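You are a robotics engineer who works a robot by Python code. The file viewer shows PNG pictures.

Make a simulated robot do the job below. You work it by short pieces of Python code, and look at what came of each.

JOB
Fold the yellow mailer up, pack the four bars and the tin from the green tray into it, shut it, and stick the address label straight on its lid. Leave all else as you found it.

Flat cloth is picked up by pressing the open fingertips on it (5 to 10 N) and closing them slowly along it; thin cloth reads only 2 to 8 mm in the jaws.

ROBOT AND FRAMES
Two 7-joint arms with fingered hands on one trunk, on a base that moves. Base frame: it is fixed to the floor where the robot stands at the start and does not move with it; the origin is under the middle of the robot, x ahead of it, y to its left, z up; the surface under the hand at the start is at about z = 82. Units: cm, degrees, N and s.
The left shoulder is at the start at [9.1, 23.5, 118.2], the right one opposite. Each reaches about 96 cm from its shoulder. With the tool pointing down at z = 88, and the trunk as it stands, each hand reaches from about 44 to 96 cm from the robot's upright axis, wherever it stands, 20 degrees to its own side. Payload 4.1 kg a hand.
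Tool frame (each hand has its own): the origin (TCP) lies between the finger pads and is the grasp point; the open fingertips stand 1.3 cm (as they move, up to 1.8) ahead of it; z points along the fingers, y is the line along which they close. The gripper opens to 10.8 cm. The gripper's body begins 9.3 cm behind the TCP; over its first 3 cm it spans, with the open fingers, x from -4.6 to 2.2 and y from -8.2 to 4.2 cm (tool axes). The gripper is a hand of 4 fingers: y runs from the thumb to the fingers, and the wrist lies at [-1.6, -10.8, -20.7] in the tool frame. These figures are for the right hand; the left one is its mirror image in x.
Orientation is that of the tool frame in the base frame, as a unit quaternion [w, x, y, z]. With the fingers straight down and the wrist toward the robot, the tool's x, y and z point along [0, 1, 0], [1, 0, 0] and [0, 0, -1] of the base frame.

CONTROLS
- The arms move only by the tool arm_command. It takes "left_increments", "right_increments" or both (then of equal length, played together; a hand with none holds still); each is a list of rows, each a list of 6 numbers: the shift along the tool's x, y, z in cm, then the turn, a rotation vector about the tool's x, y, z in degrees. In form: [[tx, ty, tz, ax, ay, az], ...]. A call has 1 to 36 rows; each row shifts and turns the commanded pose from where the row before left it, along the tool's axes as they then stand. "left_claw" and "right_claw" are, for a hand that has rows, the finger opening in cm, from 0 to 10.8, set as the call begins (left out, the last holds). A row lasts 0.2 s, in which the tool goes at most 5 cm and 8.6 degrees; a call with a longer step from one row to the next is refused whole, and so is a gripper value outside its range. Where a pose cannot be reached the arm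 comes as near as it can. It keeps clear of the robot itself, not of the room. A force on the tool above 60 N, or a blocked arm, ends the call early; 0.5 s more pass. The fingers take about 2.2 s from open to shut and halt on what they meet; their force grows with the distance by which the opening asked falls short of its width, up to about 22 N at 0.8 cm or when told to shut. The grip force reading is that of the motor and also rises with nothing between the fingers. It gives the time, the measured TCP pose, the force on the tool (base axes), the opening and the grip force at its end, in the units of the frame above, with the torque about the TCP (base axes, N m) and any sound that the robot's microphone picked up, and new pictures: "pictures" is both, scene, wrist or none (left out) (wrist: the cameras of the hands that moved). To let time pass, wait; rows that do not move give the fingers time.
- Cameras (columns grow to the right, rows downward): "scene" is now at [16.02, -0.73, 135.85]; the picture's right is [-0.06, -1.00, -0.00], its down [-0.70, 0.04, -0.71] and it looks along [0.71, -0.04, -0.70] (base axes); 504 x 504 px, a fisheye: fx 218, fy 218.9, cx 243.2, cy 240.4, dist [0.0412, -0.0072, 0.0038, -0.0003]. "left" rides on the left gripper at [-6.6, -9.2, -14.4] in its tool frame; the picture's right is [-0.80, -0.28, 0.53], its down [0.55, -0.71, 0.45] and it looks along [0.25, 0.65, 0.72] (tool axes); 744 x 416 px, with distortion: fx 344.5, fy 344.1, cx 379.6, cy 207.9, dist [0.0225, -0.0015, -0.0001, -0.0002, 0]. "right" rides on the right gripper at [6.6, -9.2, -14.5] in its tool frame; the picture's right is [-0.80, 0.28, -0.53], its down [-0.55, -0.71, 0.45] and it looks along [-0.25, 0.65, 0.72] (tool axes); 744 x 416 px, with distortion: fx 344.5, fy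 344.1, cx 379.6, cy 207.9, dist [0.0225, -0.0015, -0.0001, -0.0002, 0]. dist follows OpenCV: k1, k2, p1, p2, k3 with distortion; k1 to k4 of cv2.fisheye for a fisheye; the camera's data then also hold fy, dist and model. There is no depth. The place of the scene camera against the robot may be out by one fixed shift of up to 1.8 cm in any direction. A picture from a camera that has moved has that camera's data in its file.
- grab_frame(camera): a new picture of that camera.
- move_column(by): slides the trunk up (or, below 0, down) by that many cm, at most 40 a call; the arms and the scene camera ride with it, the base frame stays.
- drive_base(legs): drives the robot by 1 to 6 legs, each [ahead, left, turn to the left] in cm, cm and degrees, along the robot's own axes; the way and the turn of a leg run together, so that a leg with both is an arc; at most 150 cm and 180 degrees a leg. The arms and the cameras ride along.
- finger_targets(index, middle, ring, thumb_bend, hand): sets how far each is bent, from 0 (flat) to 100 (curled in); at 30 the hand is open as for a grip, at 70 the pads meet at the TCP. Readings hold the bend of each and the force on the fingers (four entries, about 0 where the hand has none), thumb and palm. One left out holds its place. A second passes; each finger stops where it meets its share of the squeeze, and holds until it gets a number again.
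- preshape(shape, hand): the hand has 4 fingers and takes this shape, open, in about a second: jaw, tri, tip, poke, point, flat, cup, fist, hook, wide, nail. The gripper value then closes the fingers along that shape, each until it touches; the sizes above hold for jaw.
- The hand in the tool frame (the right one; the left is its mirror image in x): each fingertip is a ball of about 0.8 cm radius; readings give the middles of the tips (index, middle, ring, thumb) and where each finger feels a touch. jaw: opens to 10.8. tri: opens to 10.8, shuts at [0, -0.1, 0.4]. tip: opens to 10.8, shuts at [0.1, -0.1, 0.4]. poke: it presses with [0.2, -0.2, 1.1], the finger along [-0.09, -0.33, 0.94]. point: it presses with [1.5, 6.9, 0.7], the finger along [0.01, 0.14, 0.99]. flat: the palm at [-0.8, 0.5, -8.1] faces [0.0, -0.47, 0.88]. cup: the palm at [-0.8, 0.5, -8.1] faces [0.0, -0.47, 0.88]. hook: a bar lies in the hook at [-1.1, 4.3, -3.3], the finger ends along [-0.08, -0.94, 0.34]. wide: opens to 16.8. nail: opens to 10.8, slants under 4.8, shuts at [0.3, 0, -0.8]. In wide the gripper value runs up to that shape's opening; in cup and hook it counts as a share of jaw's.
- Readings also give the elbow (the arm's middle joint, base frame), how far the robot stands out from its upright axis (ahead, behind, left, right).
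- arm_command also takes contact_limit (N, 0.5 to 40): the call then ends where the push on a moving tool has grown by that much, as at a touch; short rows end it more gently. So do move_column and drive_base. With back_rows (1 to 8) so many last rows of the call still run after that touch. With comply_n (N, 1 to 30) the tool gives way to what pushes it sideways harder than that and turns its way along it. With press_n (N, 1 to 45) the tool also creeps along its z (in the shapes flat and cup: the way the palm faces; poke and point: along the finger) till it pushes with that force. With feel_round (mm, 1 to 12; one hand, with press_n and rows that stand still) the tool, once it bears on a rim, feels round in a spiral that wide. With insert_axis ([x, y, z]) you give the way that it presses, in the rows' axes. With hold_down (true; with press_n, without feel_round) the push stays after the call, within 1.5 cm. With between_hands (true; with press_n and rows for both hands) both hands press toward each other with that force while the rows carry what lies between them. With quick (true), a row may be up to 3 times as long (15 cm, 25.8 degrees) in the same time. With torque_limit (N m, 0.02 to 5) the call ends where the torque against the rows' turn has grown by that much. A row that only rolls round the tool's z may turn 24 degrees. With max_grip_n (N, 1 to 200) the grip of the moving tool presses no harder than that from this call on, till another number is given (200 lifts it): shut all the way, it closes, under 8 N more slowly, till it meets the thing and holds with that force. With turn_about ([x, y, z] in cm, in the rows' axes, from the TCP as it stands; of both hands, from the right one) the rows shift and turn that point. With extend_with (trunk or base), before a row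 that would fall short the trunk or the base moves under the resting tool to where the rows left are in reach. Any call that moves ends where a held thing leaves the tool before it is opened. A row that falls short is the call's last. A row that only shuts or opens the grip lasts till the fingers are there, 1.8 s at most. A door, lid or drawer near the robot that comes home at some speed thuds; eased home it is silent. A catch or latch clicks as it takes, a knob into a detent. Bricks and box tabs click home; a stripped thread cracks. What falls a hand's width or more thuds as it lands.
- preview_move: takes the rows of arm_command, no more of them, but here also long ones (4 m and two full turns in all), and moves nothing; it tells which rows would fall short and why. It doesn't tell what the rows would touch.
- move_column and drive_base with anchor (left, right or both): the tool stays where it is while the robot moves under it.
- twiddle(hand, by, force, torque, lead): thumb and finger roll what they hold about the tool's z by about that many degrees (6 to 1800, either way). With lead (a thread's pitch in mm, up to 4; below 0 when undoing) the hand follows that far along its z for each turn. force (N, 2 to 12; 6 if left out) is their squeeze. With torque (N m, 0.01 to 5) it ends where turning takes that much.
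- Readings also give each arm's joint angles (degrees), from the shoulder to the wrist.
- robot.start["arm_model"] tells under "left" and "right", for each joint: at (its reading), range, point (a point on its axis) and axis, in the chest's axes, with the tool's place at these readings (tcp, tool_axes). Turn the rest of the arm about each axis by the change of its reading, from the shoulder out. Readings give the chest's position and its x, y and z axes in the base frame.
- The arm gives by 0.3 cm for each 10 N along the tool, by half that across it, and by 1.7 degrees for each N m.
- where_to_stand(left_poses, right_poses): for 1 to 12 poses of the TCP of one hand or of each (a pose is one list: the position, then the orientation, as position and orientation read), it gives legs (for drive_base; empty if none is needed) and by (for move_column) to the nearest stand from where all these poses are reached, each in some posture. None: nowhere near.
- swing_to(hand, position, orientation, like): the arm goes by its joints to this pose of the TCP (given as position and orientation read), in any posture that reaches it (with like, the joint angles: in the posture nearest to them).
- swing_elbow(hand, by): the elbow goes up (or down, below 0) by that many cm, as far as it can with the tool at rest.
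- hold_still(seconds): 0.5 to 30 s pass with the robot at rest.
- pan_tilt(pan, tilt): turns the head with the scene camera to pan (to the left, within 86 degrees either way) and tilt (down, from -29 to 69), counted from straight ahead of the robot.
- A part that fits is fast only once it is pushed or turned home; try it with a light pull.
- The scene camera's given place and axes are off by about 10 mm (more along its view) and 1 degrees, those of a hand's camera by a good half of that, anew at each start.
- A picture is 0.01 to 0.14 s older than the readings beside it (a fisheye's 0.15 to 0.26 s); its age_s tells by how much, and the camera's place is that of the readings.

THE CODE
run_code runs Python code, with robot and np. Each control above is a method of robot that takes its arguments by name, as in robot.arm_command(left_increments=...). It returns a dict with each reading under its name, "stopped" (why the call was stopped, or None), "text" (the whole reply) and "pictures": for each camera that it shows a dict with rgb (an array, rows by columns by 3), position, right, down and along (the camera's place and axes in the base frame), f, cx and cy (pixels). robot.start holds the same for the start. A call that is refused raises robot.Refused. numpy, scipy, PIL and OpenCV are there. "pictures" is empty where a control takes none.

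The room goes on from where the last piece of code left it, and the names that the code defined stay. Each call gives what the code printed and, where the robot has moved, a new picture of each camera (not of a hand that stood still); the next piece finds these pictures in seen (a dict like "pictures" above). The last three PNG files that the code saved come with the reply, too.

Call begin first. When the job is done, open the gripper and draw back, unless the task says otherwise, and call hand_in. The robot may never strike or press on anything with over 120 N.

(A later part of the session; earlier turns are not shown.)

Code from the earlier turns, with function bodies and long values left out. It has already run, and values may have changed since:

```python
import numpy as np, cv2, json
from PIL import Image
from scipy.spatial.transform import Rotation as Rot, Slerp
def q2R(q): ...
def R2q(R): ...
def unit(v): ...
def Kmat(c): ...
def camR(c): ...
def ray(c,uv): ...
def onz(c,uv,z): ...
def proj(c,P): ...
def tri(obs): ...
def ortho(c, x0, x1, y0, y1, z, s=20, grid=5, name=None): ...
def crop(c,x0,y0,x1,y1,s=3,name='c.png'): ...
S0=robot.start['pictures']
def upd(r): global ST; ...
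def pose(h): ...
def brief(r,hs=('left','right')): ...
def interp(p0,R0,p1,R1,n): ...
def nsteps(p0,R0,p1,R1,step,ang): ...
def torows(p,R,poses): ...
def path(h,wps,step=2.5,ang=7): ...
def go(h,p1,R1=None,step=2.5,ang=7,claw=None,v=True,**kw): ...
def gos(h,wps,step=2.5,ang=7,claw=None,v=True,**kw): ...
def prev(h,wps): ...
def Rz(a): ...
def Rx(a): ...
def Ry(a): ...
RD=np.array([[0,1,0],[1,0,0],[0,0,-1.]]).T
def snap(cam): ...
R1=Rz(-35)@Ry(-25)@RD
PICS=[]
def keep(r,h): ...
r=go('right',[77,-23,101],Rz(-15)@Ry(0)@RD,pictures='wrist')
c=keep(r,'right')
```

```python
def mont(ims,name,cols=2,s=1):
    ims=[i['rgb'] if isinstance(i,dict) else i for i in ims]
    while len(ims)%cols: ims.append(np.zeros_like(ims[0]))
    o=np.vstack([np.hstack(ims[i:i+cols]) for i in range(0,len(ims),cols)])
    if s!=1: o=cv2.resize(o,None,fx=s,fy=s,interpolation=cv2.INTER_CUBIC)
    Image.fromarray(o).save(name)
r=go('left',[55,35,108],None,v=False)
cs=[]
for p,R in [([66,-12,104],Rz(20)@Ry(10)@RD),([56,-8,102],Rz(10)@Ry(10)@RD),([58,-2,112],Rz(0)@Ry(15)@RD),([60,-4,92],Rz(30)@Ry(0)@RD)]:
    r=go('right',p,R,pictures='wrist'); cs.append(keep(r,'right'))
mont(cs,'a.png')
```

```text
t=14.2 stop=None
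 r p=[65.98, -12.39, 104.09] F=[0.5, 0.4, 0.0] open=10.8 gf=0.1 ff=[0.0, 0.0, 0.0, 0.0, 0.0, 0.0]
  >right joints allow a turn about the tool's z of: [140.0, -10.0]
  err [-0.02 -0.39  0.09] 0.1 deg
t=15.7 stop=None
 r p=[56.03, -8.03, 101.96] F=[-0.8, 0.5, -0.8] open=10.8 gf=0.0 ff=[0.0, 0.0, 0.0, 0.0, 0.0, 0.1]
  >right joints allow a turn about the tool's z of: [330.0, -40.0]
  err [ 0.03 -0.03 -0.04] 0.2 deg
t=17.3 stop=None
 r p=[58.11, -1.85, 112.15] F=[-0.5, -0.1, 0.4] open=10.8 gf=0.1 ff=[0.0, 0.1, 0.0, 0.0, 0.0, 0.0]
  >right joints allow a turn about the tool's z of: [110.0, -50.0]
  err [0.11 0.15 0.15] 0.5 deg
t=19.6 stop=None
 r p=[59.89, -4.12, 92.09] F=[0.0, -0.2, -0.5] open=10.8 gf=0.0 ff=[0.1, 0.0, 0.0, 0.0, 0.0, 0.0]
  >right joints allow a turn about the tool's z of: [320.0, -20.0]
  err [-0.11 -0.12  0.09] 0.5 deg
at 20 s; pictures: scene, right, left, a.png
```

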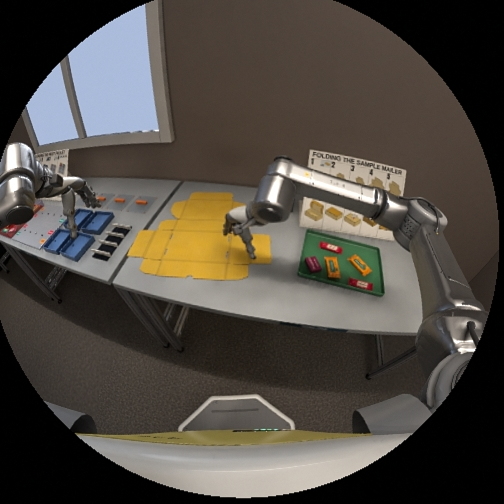

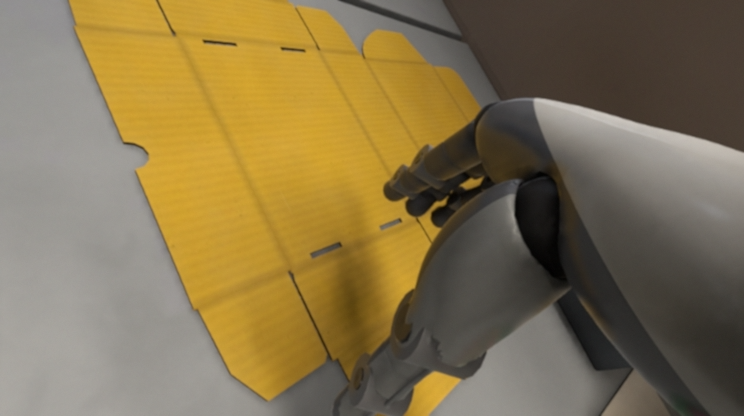

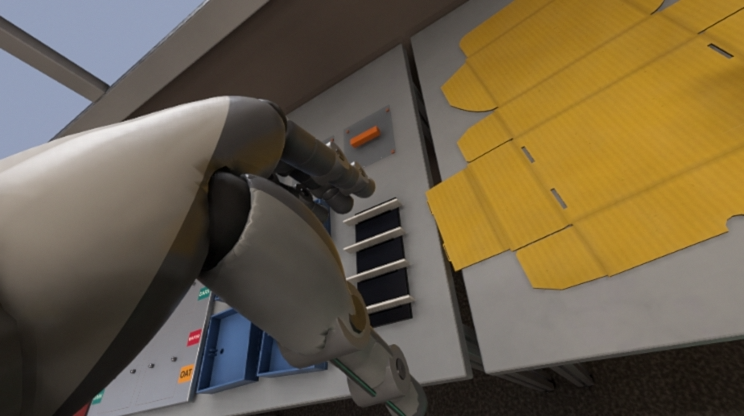

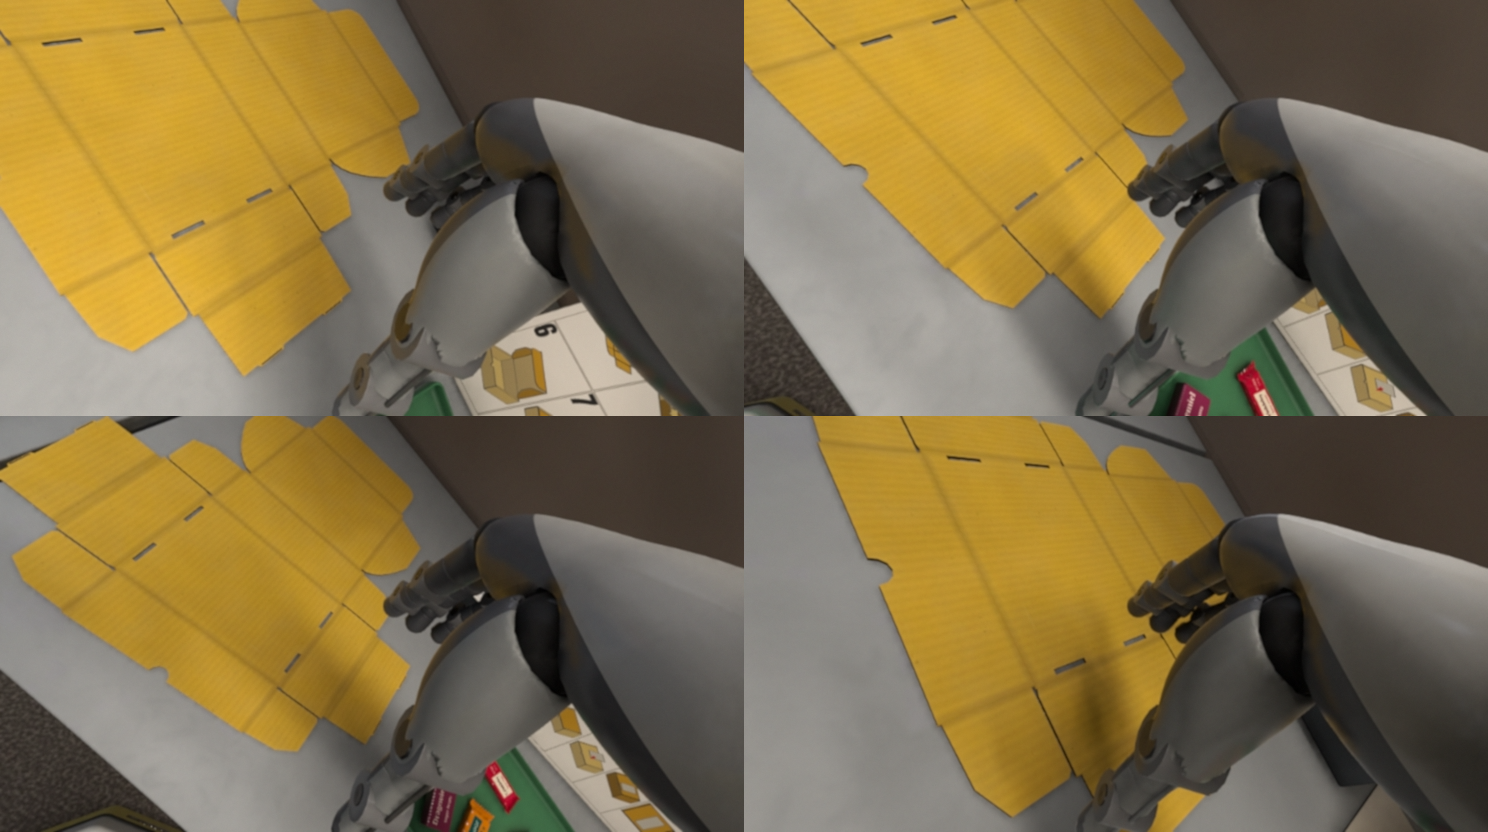

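```python
cs=[]
for p,R in [([70,-2,100],Rz(-25)@Ry(25)@RD),([70,-2,98],Rz(60)@Ry(10)@RD),([80,-2,104],Rz(5)@Ry(25)@RD)]:
    r=go('right',p,R,pictures='wrist'); cs.append(keep(r,'right'))
r=go('right',[52,-28,104],RD,v=False)
for p,R in [([66,30,104],Rz(-30)@Ry(10)@RD),([56,28,100],Rz(-15)@Ry(10)@RD),([60,22,112],Rz(0)@Ry(15)@RD),([62,24,94],Rz(-40)@Ry(0)@RD),([70,20,100],Rz(15)@Ry(25)@RD),([72,20,98],Rz(-70)@Ry(10)@RD),([82,20,104],Rz(-10)@Ry(25)@RD)]:
    r=go('left',p,R,pictures='wrist',v=False); cs.append(keep(r,'left'))
mont(cs,'a.png',cols=3,s=0.8)
```

```text
t=21.9 stop=None
 r p=[70.15, -1.94, 99.65] F=[-0.1, 0.7, 0.2] open=10.8 gf=0.1 ff=[0.0, 0.0, 0.1, 0.0, 0.0, 0.0]
  >right joints allow a turn about the tool's z of: [50.0, -50.0]
  err [ 0.15  0.06 -0.35] 0.5 deg
t=24.5 stop=None
 r p=[70.06, -2.01, 98.47] F=[-0.5, 0.2, -0.4] open=10.8 gf=0.1 ff=[0.1, 0.1, 0.1, 0.0, 0.0, 0.1]
  >right hand out of reach, approached as far as the arm can: row 11 (row 11: joint 7 at its end (1 is at the shoulder); short by 0.1 cm and 6.0 degrees)
  >right joints allow a turn about the tool's z of: [120.0, 0.0]
  err [ 0.06 -0.01  0.47] 21.9 deg
t=26.5 stop=None
 r p=[79.29, -2.16, 103.68] F=[-1.3, 0.1, 0.0] open=10.8 gf=0.0 ff=[0.0, 0.0, 0.0, 0.0, 0.0, 0.0]
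  >right hand out of reach, approached as far as the arm can: row 6 (row 6: joint 7 at its end (1 is at the shoulder); short by 1.1 cm and 3.0 degrees)
  >right joints allow a turn about the tool's z of: [10.0, 0.0]
  err [-0.71 -0.16 -0.32] 3.2 deg
at 47 s; pictures: scene, right, left, a.png
```

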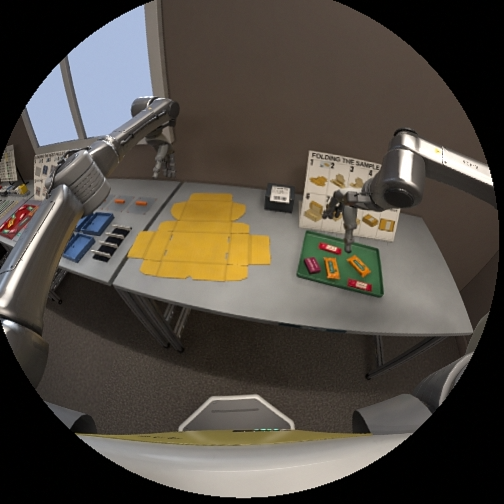

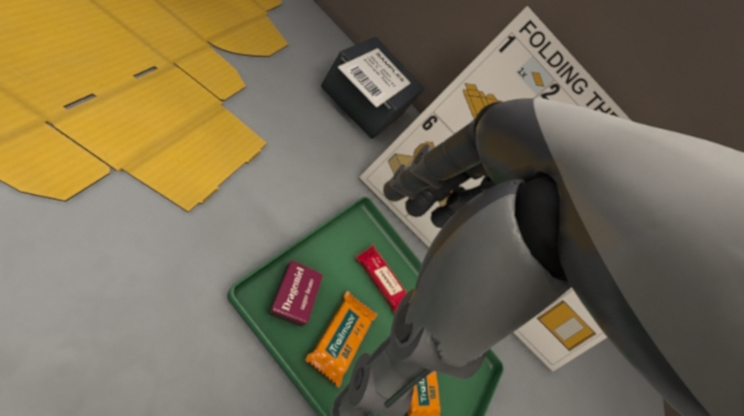

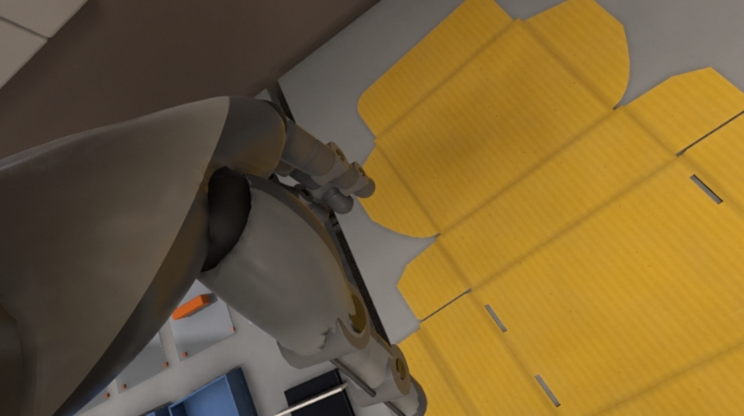

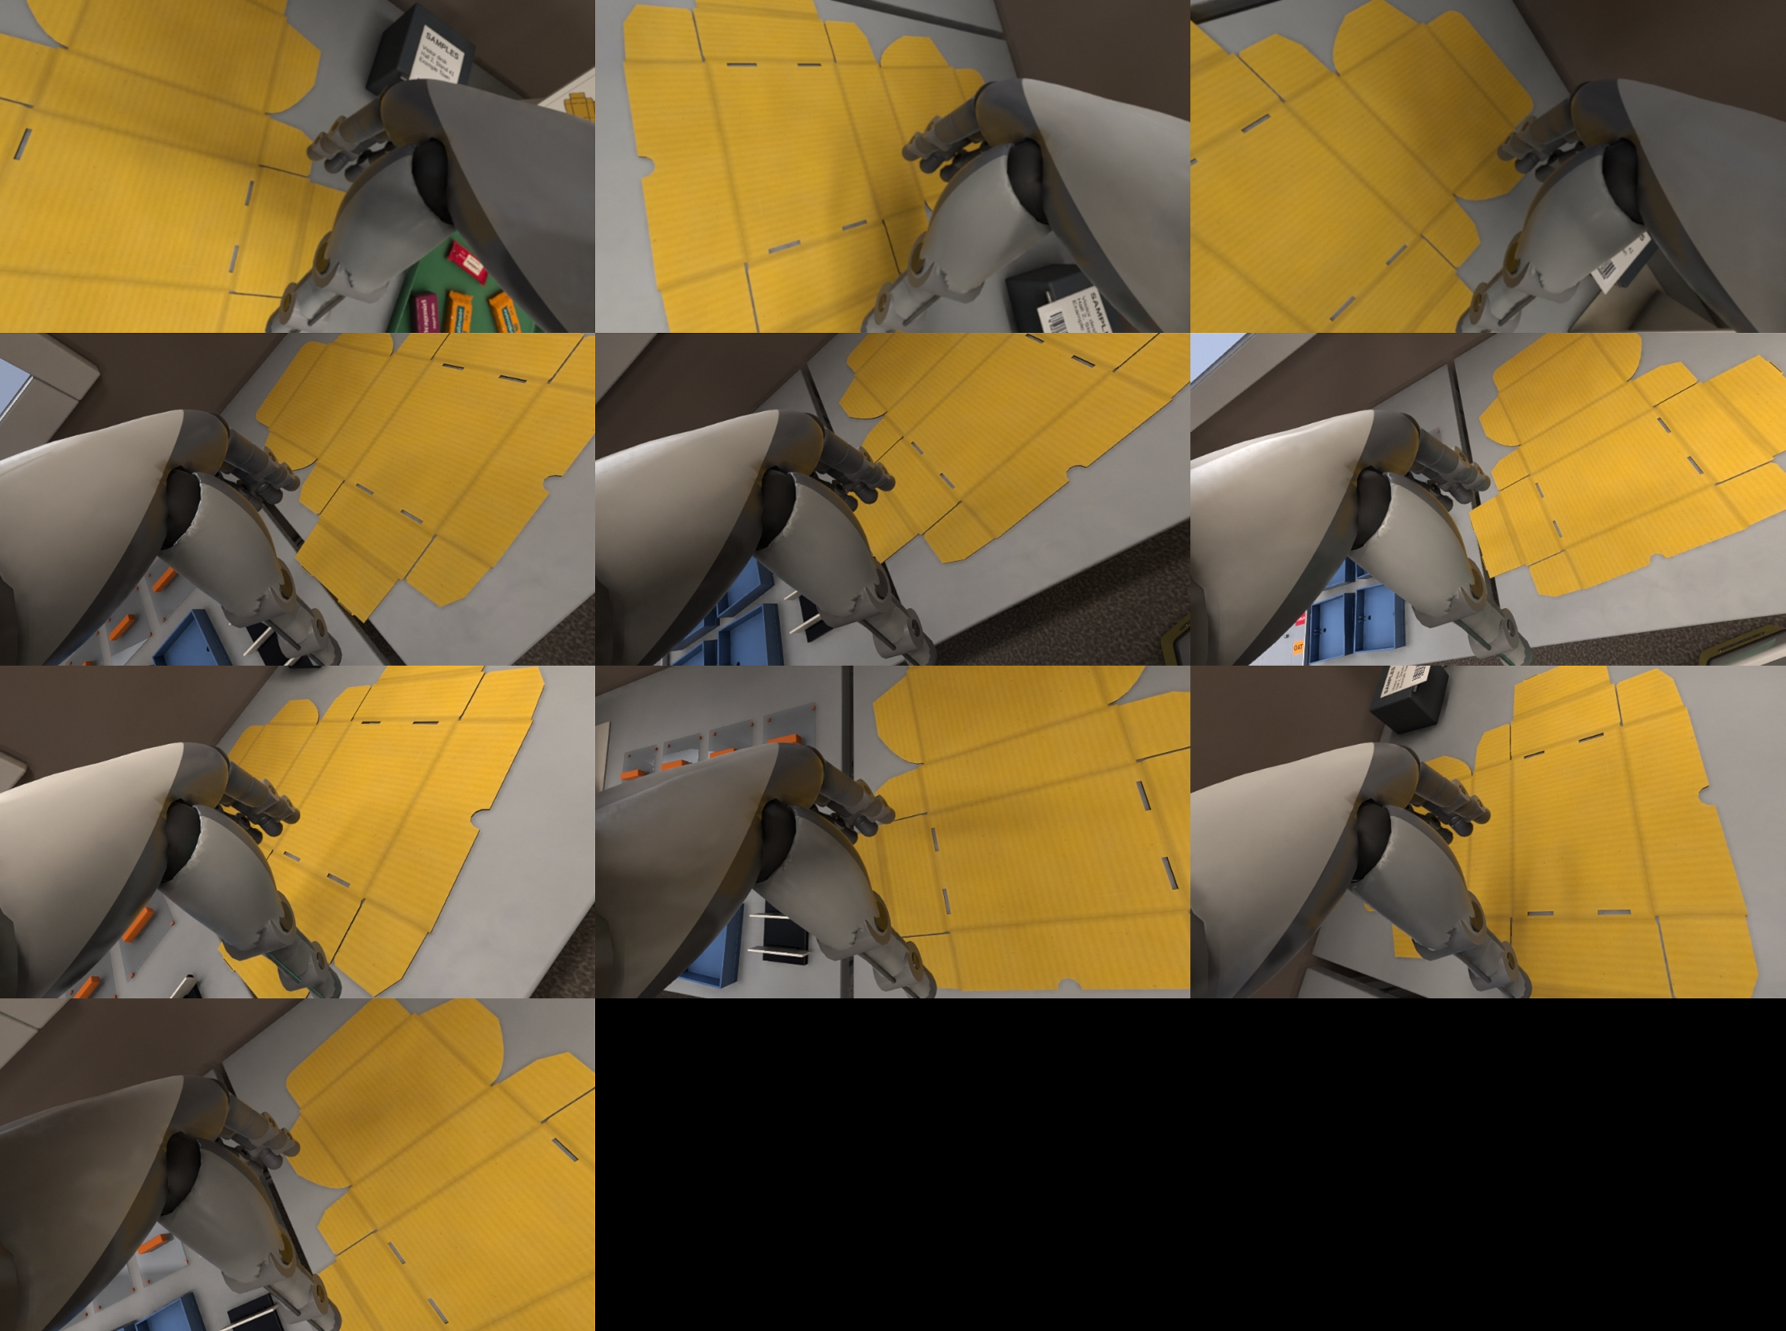

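```python
from scipy.optimize import least_squares
from scipy import ndimage as ndi
def yellow(im):
    hsv=cv2.cvtColor(im,cv2.COLOR_RGB2HSV).astype(float)
    return (hsv[...,0]>12)&(hsv[...,0]<32)&(hsv[...,1]>140)&(hsv[...,2]>70)
slots0=np.array([[75,20.5,82.2],[67.2,21.2,82.2],[72.5,-1.3,82.2],[64.7,-0.5,82.2]])
def findslots(c,S):
    im=c['rgb'].astype(float); y=(im[...,0]-im[...,2]); out={}
    for j,s in enumerate(S):
        u=proj(c,s)[0]
        if not(20<u[0]<724 and 15<u[1]<401): continue
        x0,x1,y0,y1=int(max(0,u[0]-35)),int(min(744,u[0]+35)),int(max(0,u[1]-35)),int(min(416,u[1]+35))
        w=y[y0:y1,x0:x1]; m=np.percentile(w,70)
        if m<60: continue
        lab,n=ndi.label(w<0.6*m); best=None
        for k in range(1,n+1):
            mk=lab==k
            if mk.sum()<20 or mk[0].any() or mk[-1].any() or mk[:,0].any() or mk[:,-1].any(): continue
            md=ndi.binary_dilation(mk,iterations=1); wt=np.clip((m*0.9-w)/(m*0.7),0,1)*md
            cy,cx=ndi.center_of_mass(wt); q=np.array([cx+x0,cy+y0]); d=np.linalg.norm(q-u)
            if d<18 and(best is None or d<best[0]): best=(d,q)
        if best: out[j]=best[1]
    return out
for h in('left','right'):
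    c=dict(S0[h]);c['hand']=h;PICS.append(c)
OBS=[(i,j,uv) for i,c in enumerate(PICS) for j,uv in findslots(c,slots0).items()]
print(len(OBS))
CAL={'left':np.zeros(6),'right':np.zeros(6),'scene':np.zeros(6)}
def corr(c,x):
    d=dict(c); R=camR(c); d['position']=np.array(c['position'])+R@x[:3]; R2=R@Rot.from_rotvec(np.radians(x[3:])).as_matrix()
    d['right'],d['down'],d['along']=R2.T; return d
def res(x):
    S=x[12:].reshape(4,3); o=[]
    for i,j,uv in OBS:
        c=PICS[i]; o+=list(proj(corr(c,x[:6] if c['hand']=='left' else x[6:12]),S[j])[0]-uv)
    return np.r_[o,x[:3]/0.5,x[3:6]/0.6,x[6:9]/0.5,x[9:12]/0.6]
x0=np.r_[np.zeros(12),slots0.ravel()]
s=least_squares(res,x0,loss='soft_l1'); print(s.x[:6],s.x[6:12]); print(s.x[12:].reshape(4,3)); rr=res(s.x)[:-12].reshape(-1,2); print(np.sqrt((rr**2).mean()),np.abs(rr).max())
for (i,j,uv),e in zip(OBS,rr): print(i,j,e,end='; ')
```

```text
58
[-0.05  0.29 -0.3   0.1   0.24  0.07] [0.15 0.24 0.18 0.25 0.05 0.31]
[[74.54 20.39 82.24]
 [66.77 21.28 82.22]
 [72.13 -1.4  82.28]
 [64.3  -0.54 82.32]]
0.6165097374949736 1.6848981811756971
1 0 [-0.19 -0.8 ]; 1 1 [-0.59 -0.85]; 1 2 [-0.01 -0.81]; 1 3 [-0.56 -0.66]; 2 0 [ 0.08 -0.01]; 2 1 [0.03 0.05]; 2 2 [ 0.28 -0.35]; 2 3 [ 0.43 -0.4 ]; 3 0 [-0.05  0.28]; 3 1 [-0.1   0.37]; 3 2 [ 0.55 -0.34]; 3 3 [0.35 0.19]; 4 0 [-0.33  1.2 ]; 4 1 [0.12 1.56]; 4 2 [ 0.04 -0.  ]; 4 3 [-0.18  0.02]; 5 0 [-1.09 -0.47]; 5 2 [-0.31 -0.16]; 5 3 [-0.18  0.27]; 6 0 [0.37 0.73]; 6 1 [-0.12  0.79]; 6 2 [0.46 1.25]; 6 3 [0.1  1.68]; 7 0 [ 0.84 -1.26]; 7 2 [ 0.25 -1.41]; 7 3 [ 0.27 -1.22]; 8 0 [-1.19 -0.79]; 8 1 [-1.63 -0.65]; 8 2 [-1.06 -0.44]; 8 3 [-1.22 -0.69]; 9 0 [-0.2  -0.15]; 9 1 [-0.49 -0.03]; 9 3 [-0.42 -0.27]; 10 0 [0.4 0. ]; 10 1 [0.19 0.07]; 10 2 [0.7  0.05]; 10 3 [0.93 0.15]; 11 0 [0.8  0.21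]; 11 1 [0.26 0.37]; 11 2 [0.43 0.46]; 11 3 [0.15 0.19]; 12 0 [-0.34  0.49]; 12 1 [-0.69 -0.07]; 12 2 [-0.33  0.21]; 12 3 [-0.08  0.63]; 13 0 [ 0.73 -0.83]; 13 1 [-0.02 -0.45]; 13 2 [ 0.96 -0.15]; 13 3 [ 0.67 -0.31]; 14 0 [0.89 0.43]; 14 1 [0.35 0.3 ]; 14 2 [1.59 0.8 ]; 15 0 [-0.2  -0.05]; 15 1 [-0.57 -0.2 ]; 15 2 [-0.47  0.17]; 15 3 [-0.57  0.04]; 16 2 [0.03 0.52]; 16 3 [-0.08  0.51];
at 47 s; pictures: none, as the robot has not moved
```

```python
CAL['left']=s.x[:6].copy();CAL['right']=s.x[6:12].copy()
SL=s.x[12:].reshape(4,3).copy()
def cc(c,h=None):
    h=h or c['hand']; d=corr(c,CAL[h]); d['hand']=h; return d
ctr=SL.mean(0); ey=unit((SL[0]+SL[1]-SL[2]-SL[3])*[1,1,0]); ex=np.cross(ey,[0,0,1.])
print(ctr,np.degrees(np.arctan2(ex[1],ex[0])), np.linalg.norm(SL[0]-SL[2]),np.linalg.norm(SL[0]-SL[1]))
class Fr:
    def __init__(s,x,y,z,a): s.o=np.array([x,y,z],float); s.a=a; s.R=Rz(a)
    def w(s,p): return np.array(p,float)@s.R.T+s.o
    def l(s,p): return (np.array(p,float)-s.o)@s.R
    def __repr__(s): return 'Fr(%.2f,%.2f,%.2f,%.2f)'%(*s.o,s.a)
B=Fr(ctr[0],ctr[1],82.0,np.degrees(np.arctan2(ex[1],ex[0])))
def orthoF(c,F,x0,x1,y0,y1,z,s=20,grid=5,name=None):
    d=dict(c); d['position']=F.l(c['position'])
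    for k in('right','down','along'): d[k]=np.array(c[k])@F.R
    return ortho(d,x0,x1,y0,y1,z,s,grid,name)
orthoF(cc(PICS[3]),B,-16,38,-28,28,0.25,s=26,grid=2,name='a.png')
orthoF(cc(PICS[10]),B,-16,38,-28,28,0.25,s=26,grid=2,name='b.png')
orthoF(cc(PICS[1]),B,-16,38,-28,28,0.25,s=26,grid=2,name='c.png');
```

```text
[69.44  9.93 82.26] -6.378687524841477 21.92880018092272 7.813418690977927
at 47 s; pictures: a.png, b.png, c.png
```

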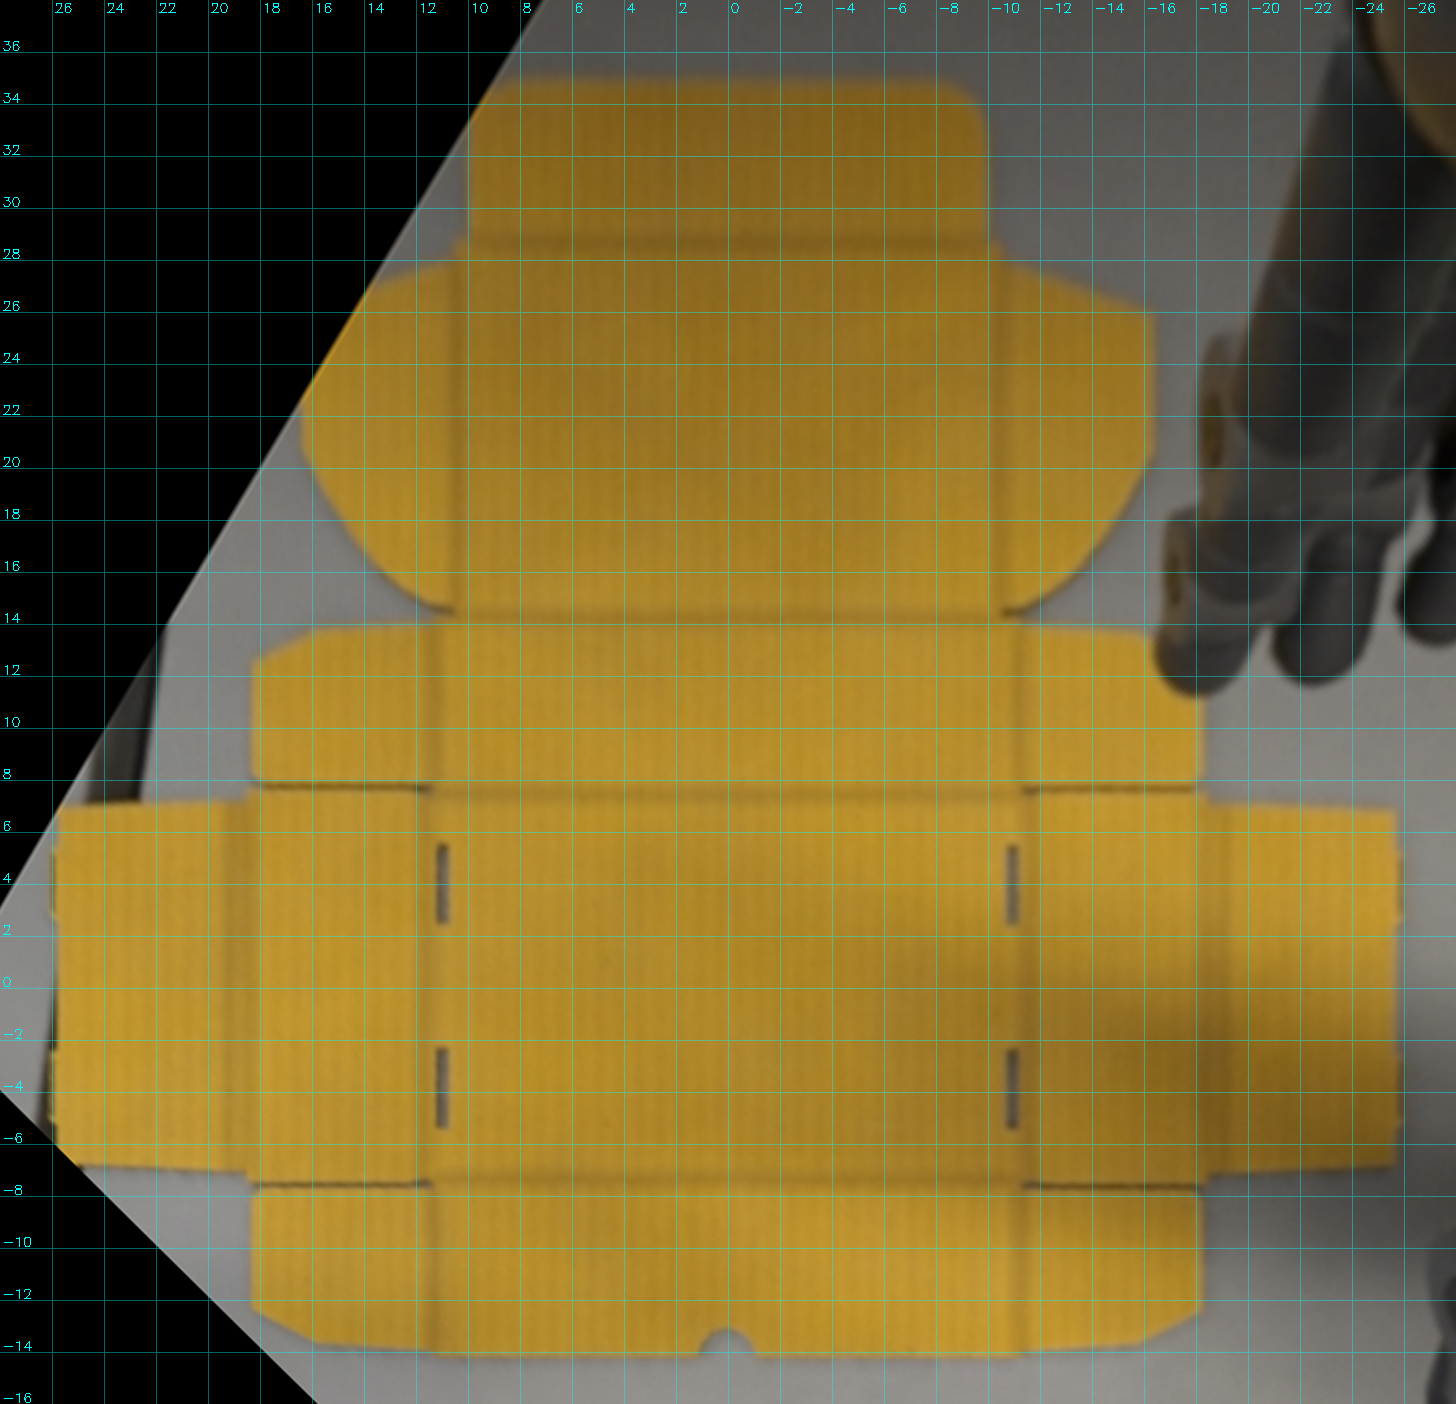

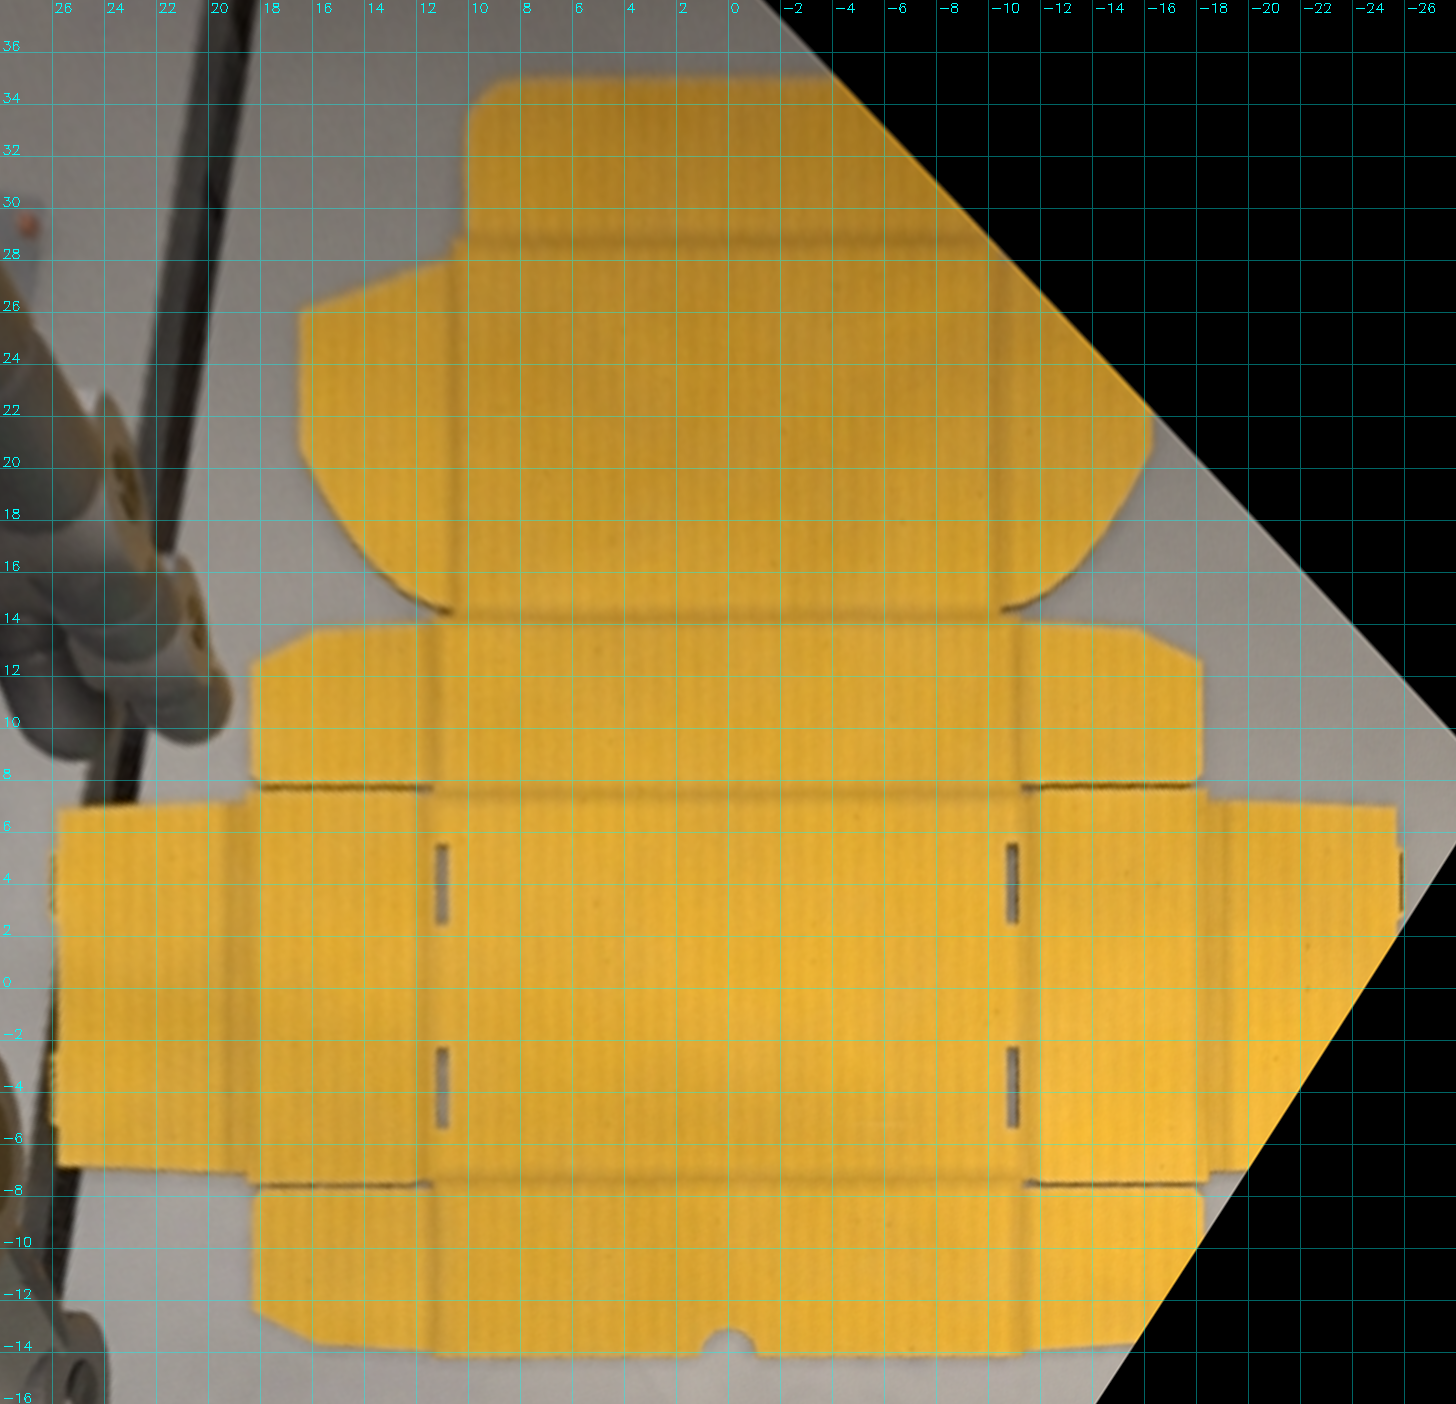

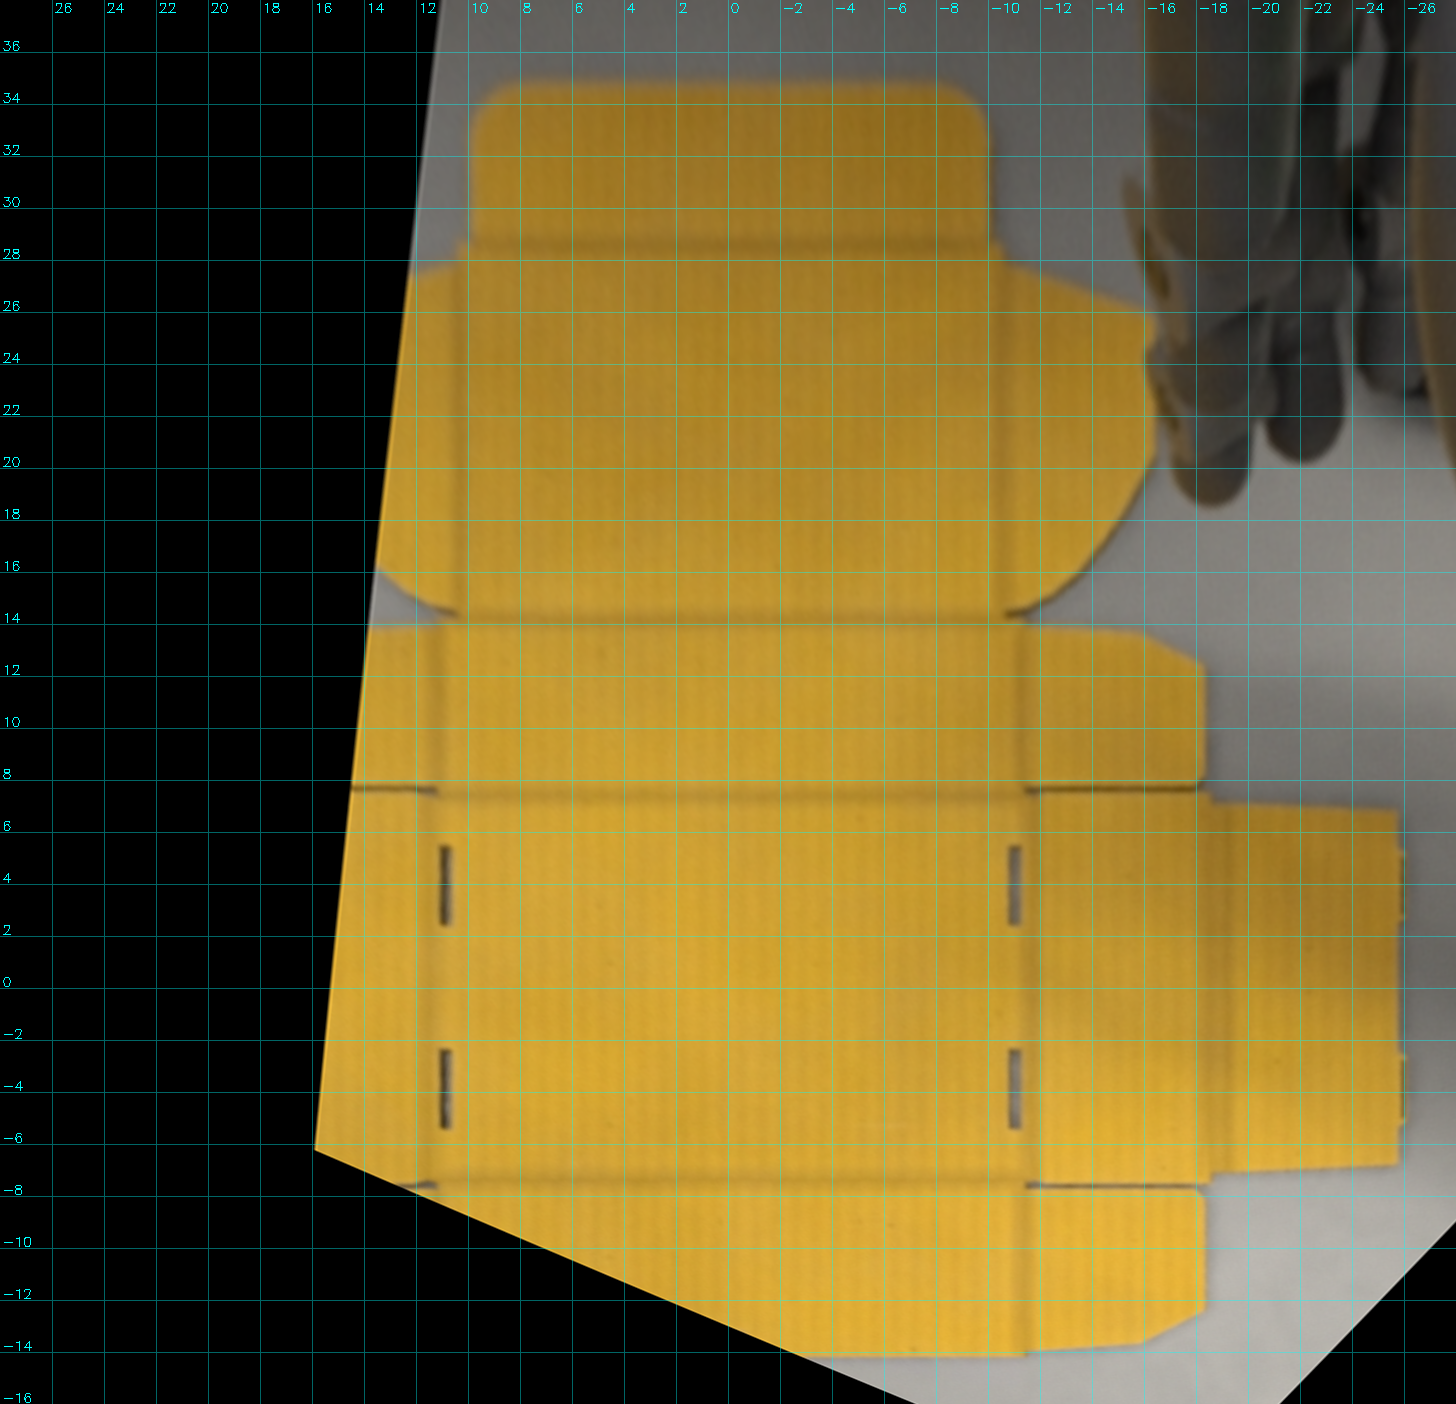

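```python
r=go('left',[60,18,100],Rz(-50)@Ry(-25)@RD)
r=go('right',[62,-8,100],RD)
cs=[]
r=upd(robot.preshape(shape='nail',hand='right')); print(r['text'])
cs.append(snap('left'));cs.append(snap('right'))
for w in (4.5,2,0):
    r=upd(robot.arm_command(right_increments=[[0]*6],right_claw=w)); print(w,r['right_opening'],r['right_fingertips'],r['right_bend'])
    cs.append(snap('left'));cs.append(snap('right'))
mont(cs,'a.png')
```

```text
t=49.2 stop=None
 l p=[59.85, 18.06, 99.91] F=[-0.3, 0.1, -0.2] open=10.77 gf=0.1 ff=[0.1, 0.0, 0.1, 0.1, 0.0, 0.0]
  >left joints allow a turn about the tool's z of: [200.0, -130.0]
  err [-0.15  0.06 -0.09] 0.3 deg
t=51.8 stop=None
 r p=[61.68, -7.91, 99.69] F=[0.2, -0.3, -1.0] open=10.8 gf=0.1 ff=[0.1, 0.0, 0.1, 0.1, 0.0, 0.0]
  >right joints allow a turn about the tool's z of: [320.0, -40.0]
  err [-0.32  0.09 -0.31] 0.3 deg
time_s: 52.7
left_position: [59.83, 18.15, 99.8]
left_orientation: [0.205, 0.918, 0.332, 0.073]
left_wrist_force: [0.8, 0.3, 0.2]
left_moment: [-0.01, 0.0, -0.01]
left_opening: 10.77
left_gripper_force: 0.0
left_shape: jaw
left_bend: [30.0, 30.0, 30.0, 30.0]
left_finger forces: [0.0, 0.1, 0.0, 0.0, 0.0, 0.0]
left_fingertips: [[-0.86, 6.07, 0.33], [1.03, 6.17, 0.43], [2.72, 6.31, 0.01], [0.68, -6.11, 0.24]]
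left_joint angles: [36.0, 70.5, -37.0, 130.2, 62.7, -36.3, 18.1]
left_elbow: [24.82, 57.52, 108.59]
right_position: [61.7, -7.91, 99.67]
right_orientation: [0.002, 0.708, 0.706, -0.001]
right_wrist_force: [-0.7, 0.3, -0.4]
right_moment: [-0.03, 0.02, -0.02]
right_opening: 10.38
right_gripper_force: 0.1
right_shape: nail
right_bend: [32.0, 90.0, 93.0, 31.0]
right_finger forces: [0.0, 0.0, 0.0, 0.0, 0.1, 0.0]
right_fingertips: [[-0.01, 5.81, 0.45], [-1.02, -0.34, -4.64], [-2.7, -0.74, -5.81], [-0.69, -6.07, 0.16]]
right_joint angles: [91.8, 52.0, -78.5, 105.9, -116.4, 75.5, -101.5]
right_elbow: [42.21, -41.3, 126.95]
trunk travel left (down, up): [-67.7, 26.3]
robot x, y, heading: [-0.22, -0.05, -0.1]
stands out: [68.5, 28.9, 65.1, 48.0]
chest position: [0.43, 0.07, 117.2]
chest axes: [[1.0, 0.0, -0.0041], [0.0, 1.0, -0.0009], [0.0041, 0.0009, 1.0]]
head pan, tilt: [-3.5, 44.4]
4.5 4.53 [[0.05, 3.0, -0.78], [-0.95, -0.39, -5.08], [-2.7, -0.79, -6.01], [-0.19, -3.11, -0.89]] [60.0, 93.0, 95.0, 31.0]
2 2.08 [[0.18, 1.69, -0.79], [-0.89, -0.42, -5.1], [-2.7, -0.79, -6.01], [0.11, -1.81, -0.97]] [71.0, 93.0, 95.0, 30.0]
0 0.02 [[0.27, 0.54, -0.86], [-0.88, -0.45, -5.23], [-2.74, -0.84, -6.18], [0.31, -0.48, -0.91]] [74.0, 94.0, 96.0, 29.0]
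at 57 s; pictures: scene, right, left, a.png
```

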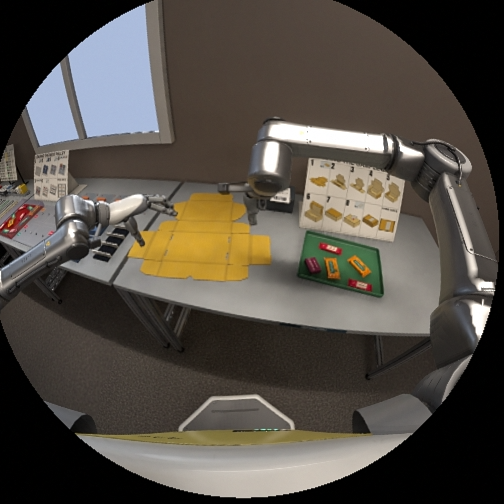

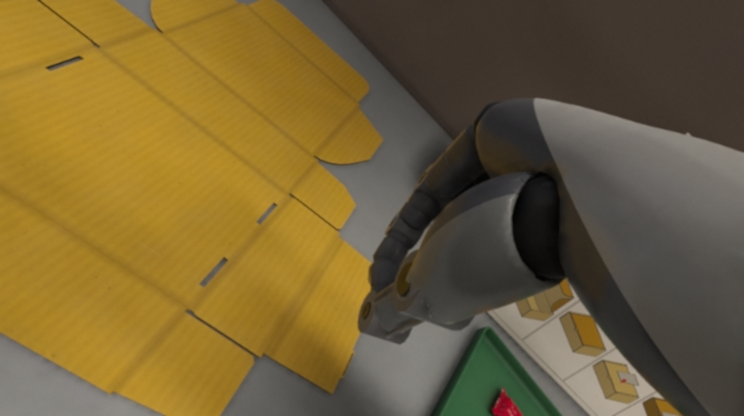

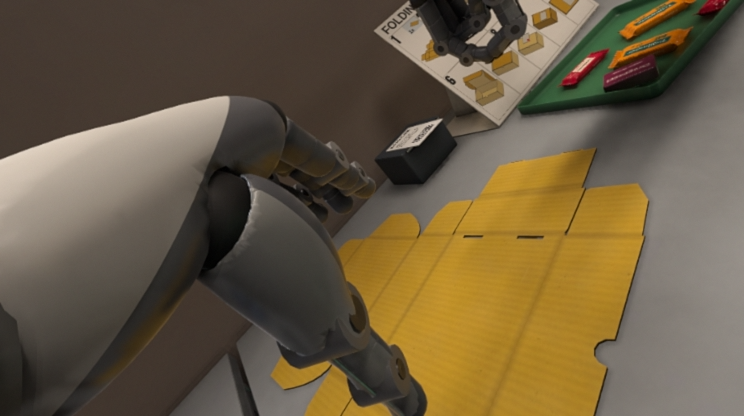

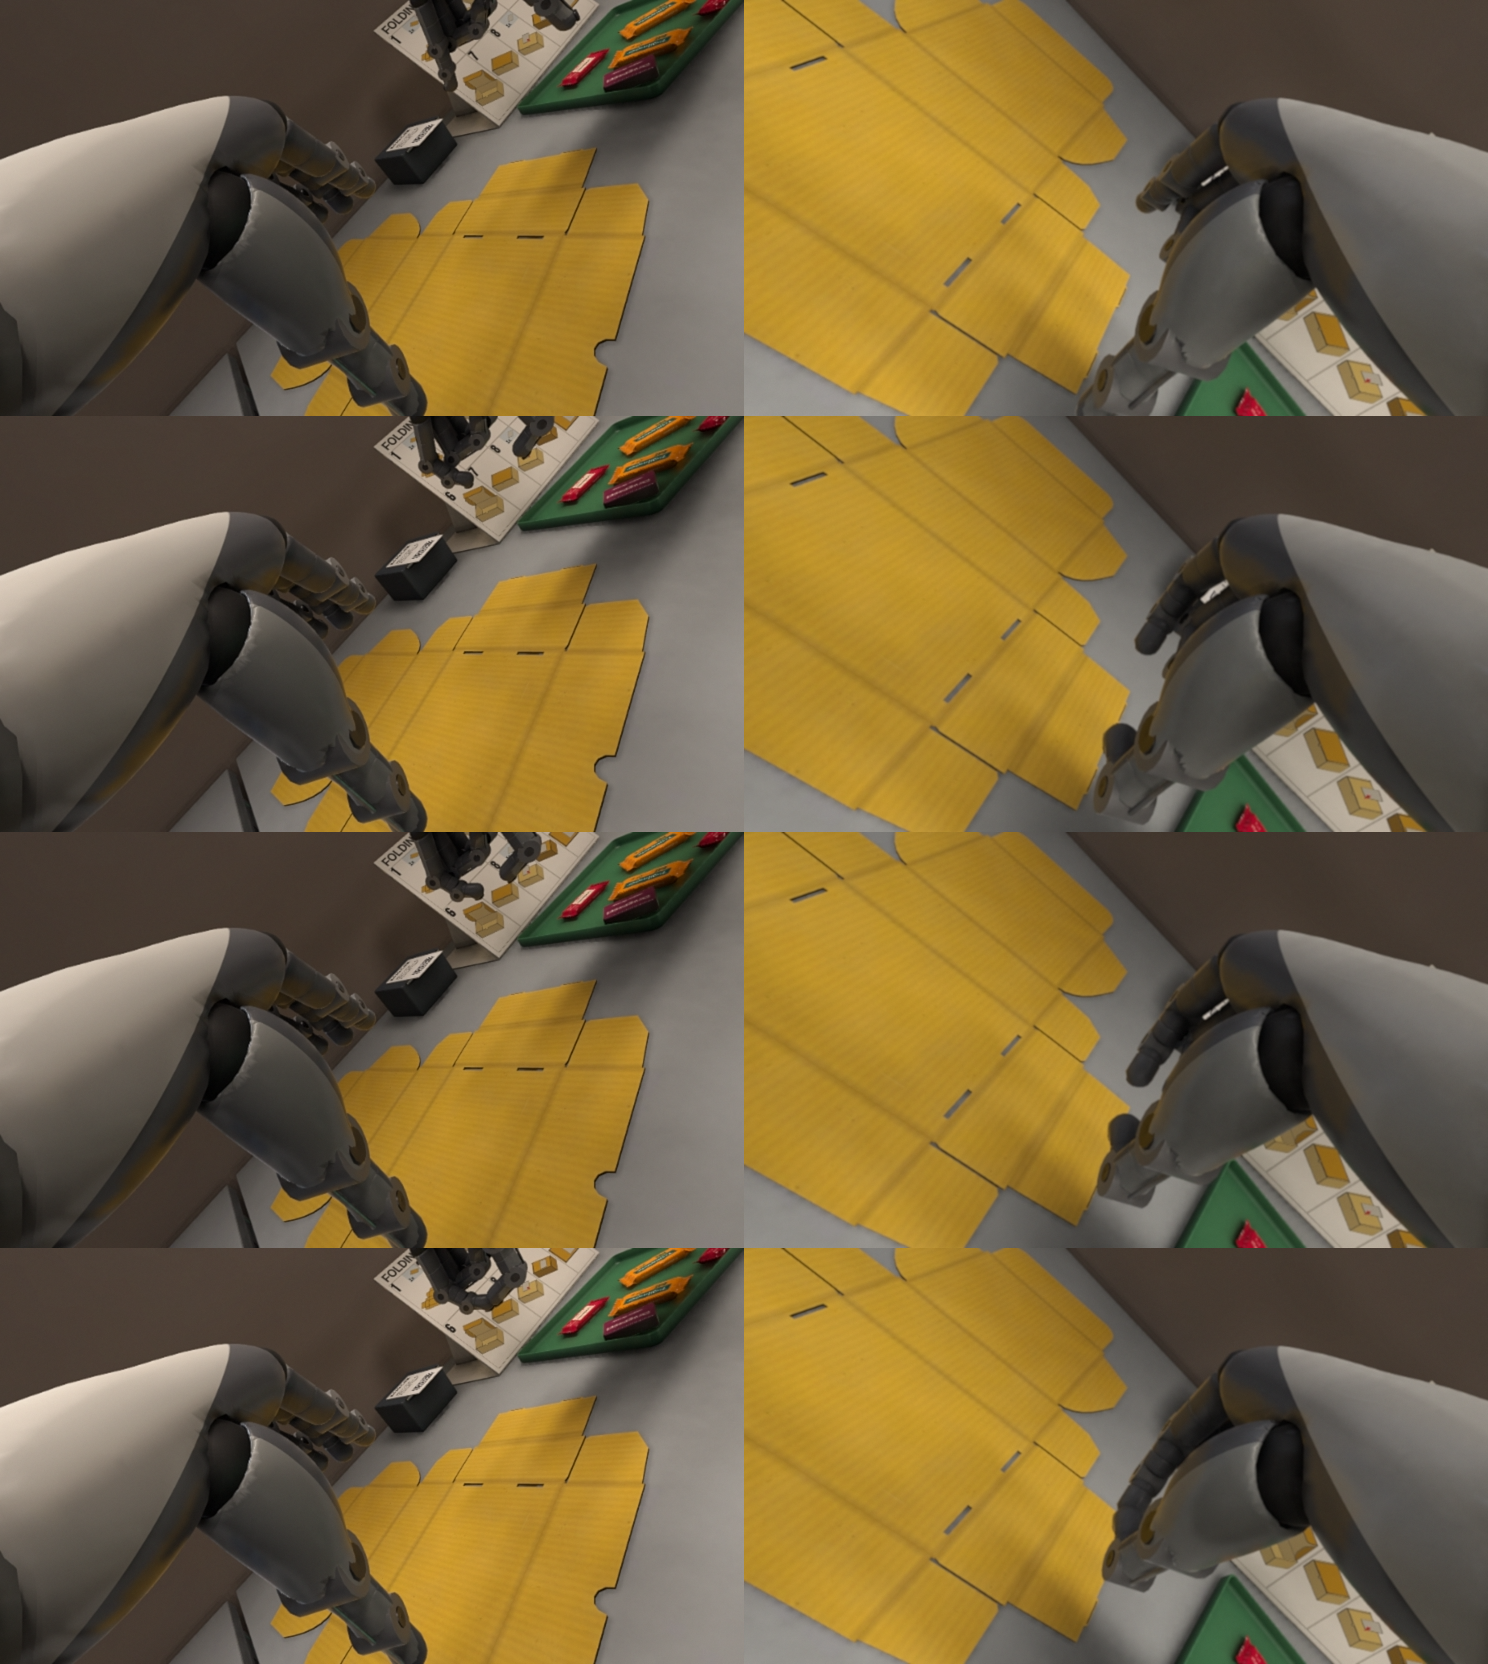

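```python
r=go('left',[58,24,100],Rz(-45)@Ry(-35)@RD,pictures='wrist')
c=cc(r['pictures']['left'],'left'); print(c['position'])
d=ray(c,[560,170])[0]; P=c['position']+d*34; print(P,d)
# tool x toward camera, z roughly down
xa=-d; za=unit(np.array([0,0,-1.])-xa*(-xa[2])); Rv=np.array([xa,np.cross(za,xa),za]).T
print(Rv)
Pt=P+za*4
prev('right',[(Pt,Rv)]);
```

```text
t=59.1 stop=None
 l p=[58.0, 23.89, 99.93] F=[0.4, 0.2, 0.6] open=10.77 gf=0.0 ff=[0.1, 0.0, 0.0, 0.1, 0.0, 0.0]
  >left joints allow a turn about the tool's z of: [10.0, -100.0]
  err [ 0.   -0.11 -0.07] 0.2 deg
[ 41.98  30.85 106.31]
[58.6   4.39 92.9 ] [ 0.49 -0.78 -0.39]
[[-0.49  0.85 -0.21]
 [ 0.78  0.53  0.33]
 [ 0.39  0.   -0.92]]
every row is in reach
right fingertips at the last pose, as now bent (base frame): [[58.3, 6.0, 90.3], [59.4, 2.7, 94.8], [60.3, 1.0, 94.9], [57.6, 5.4, 90.3]]
at 59 s; pictures: scene, left
```

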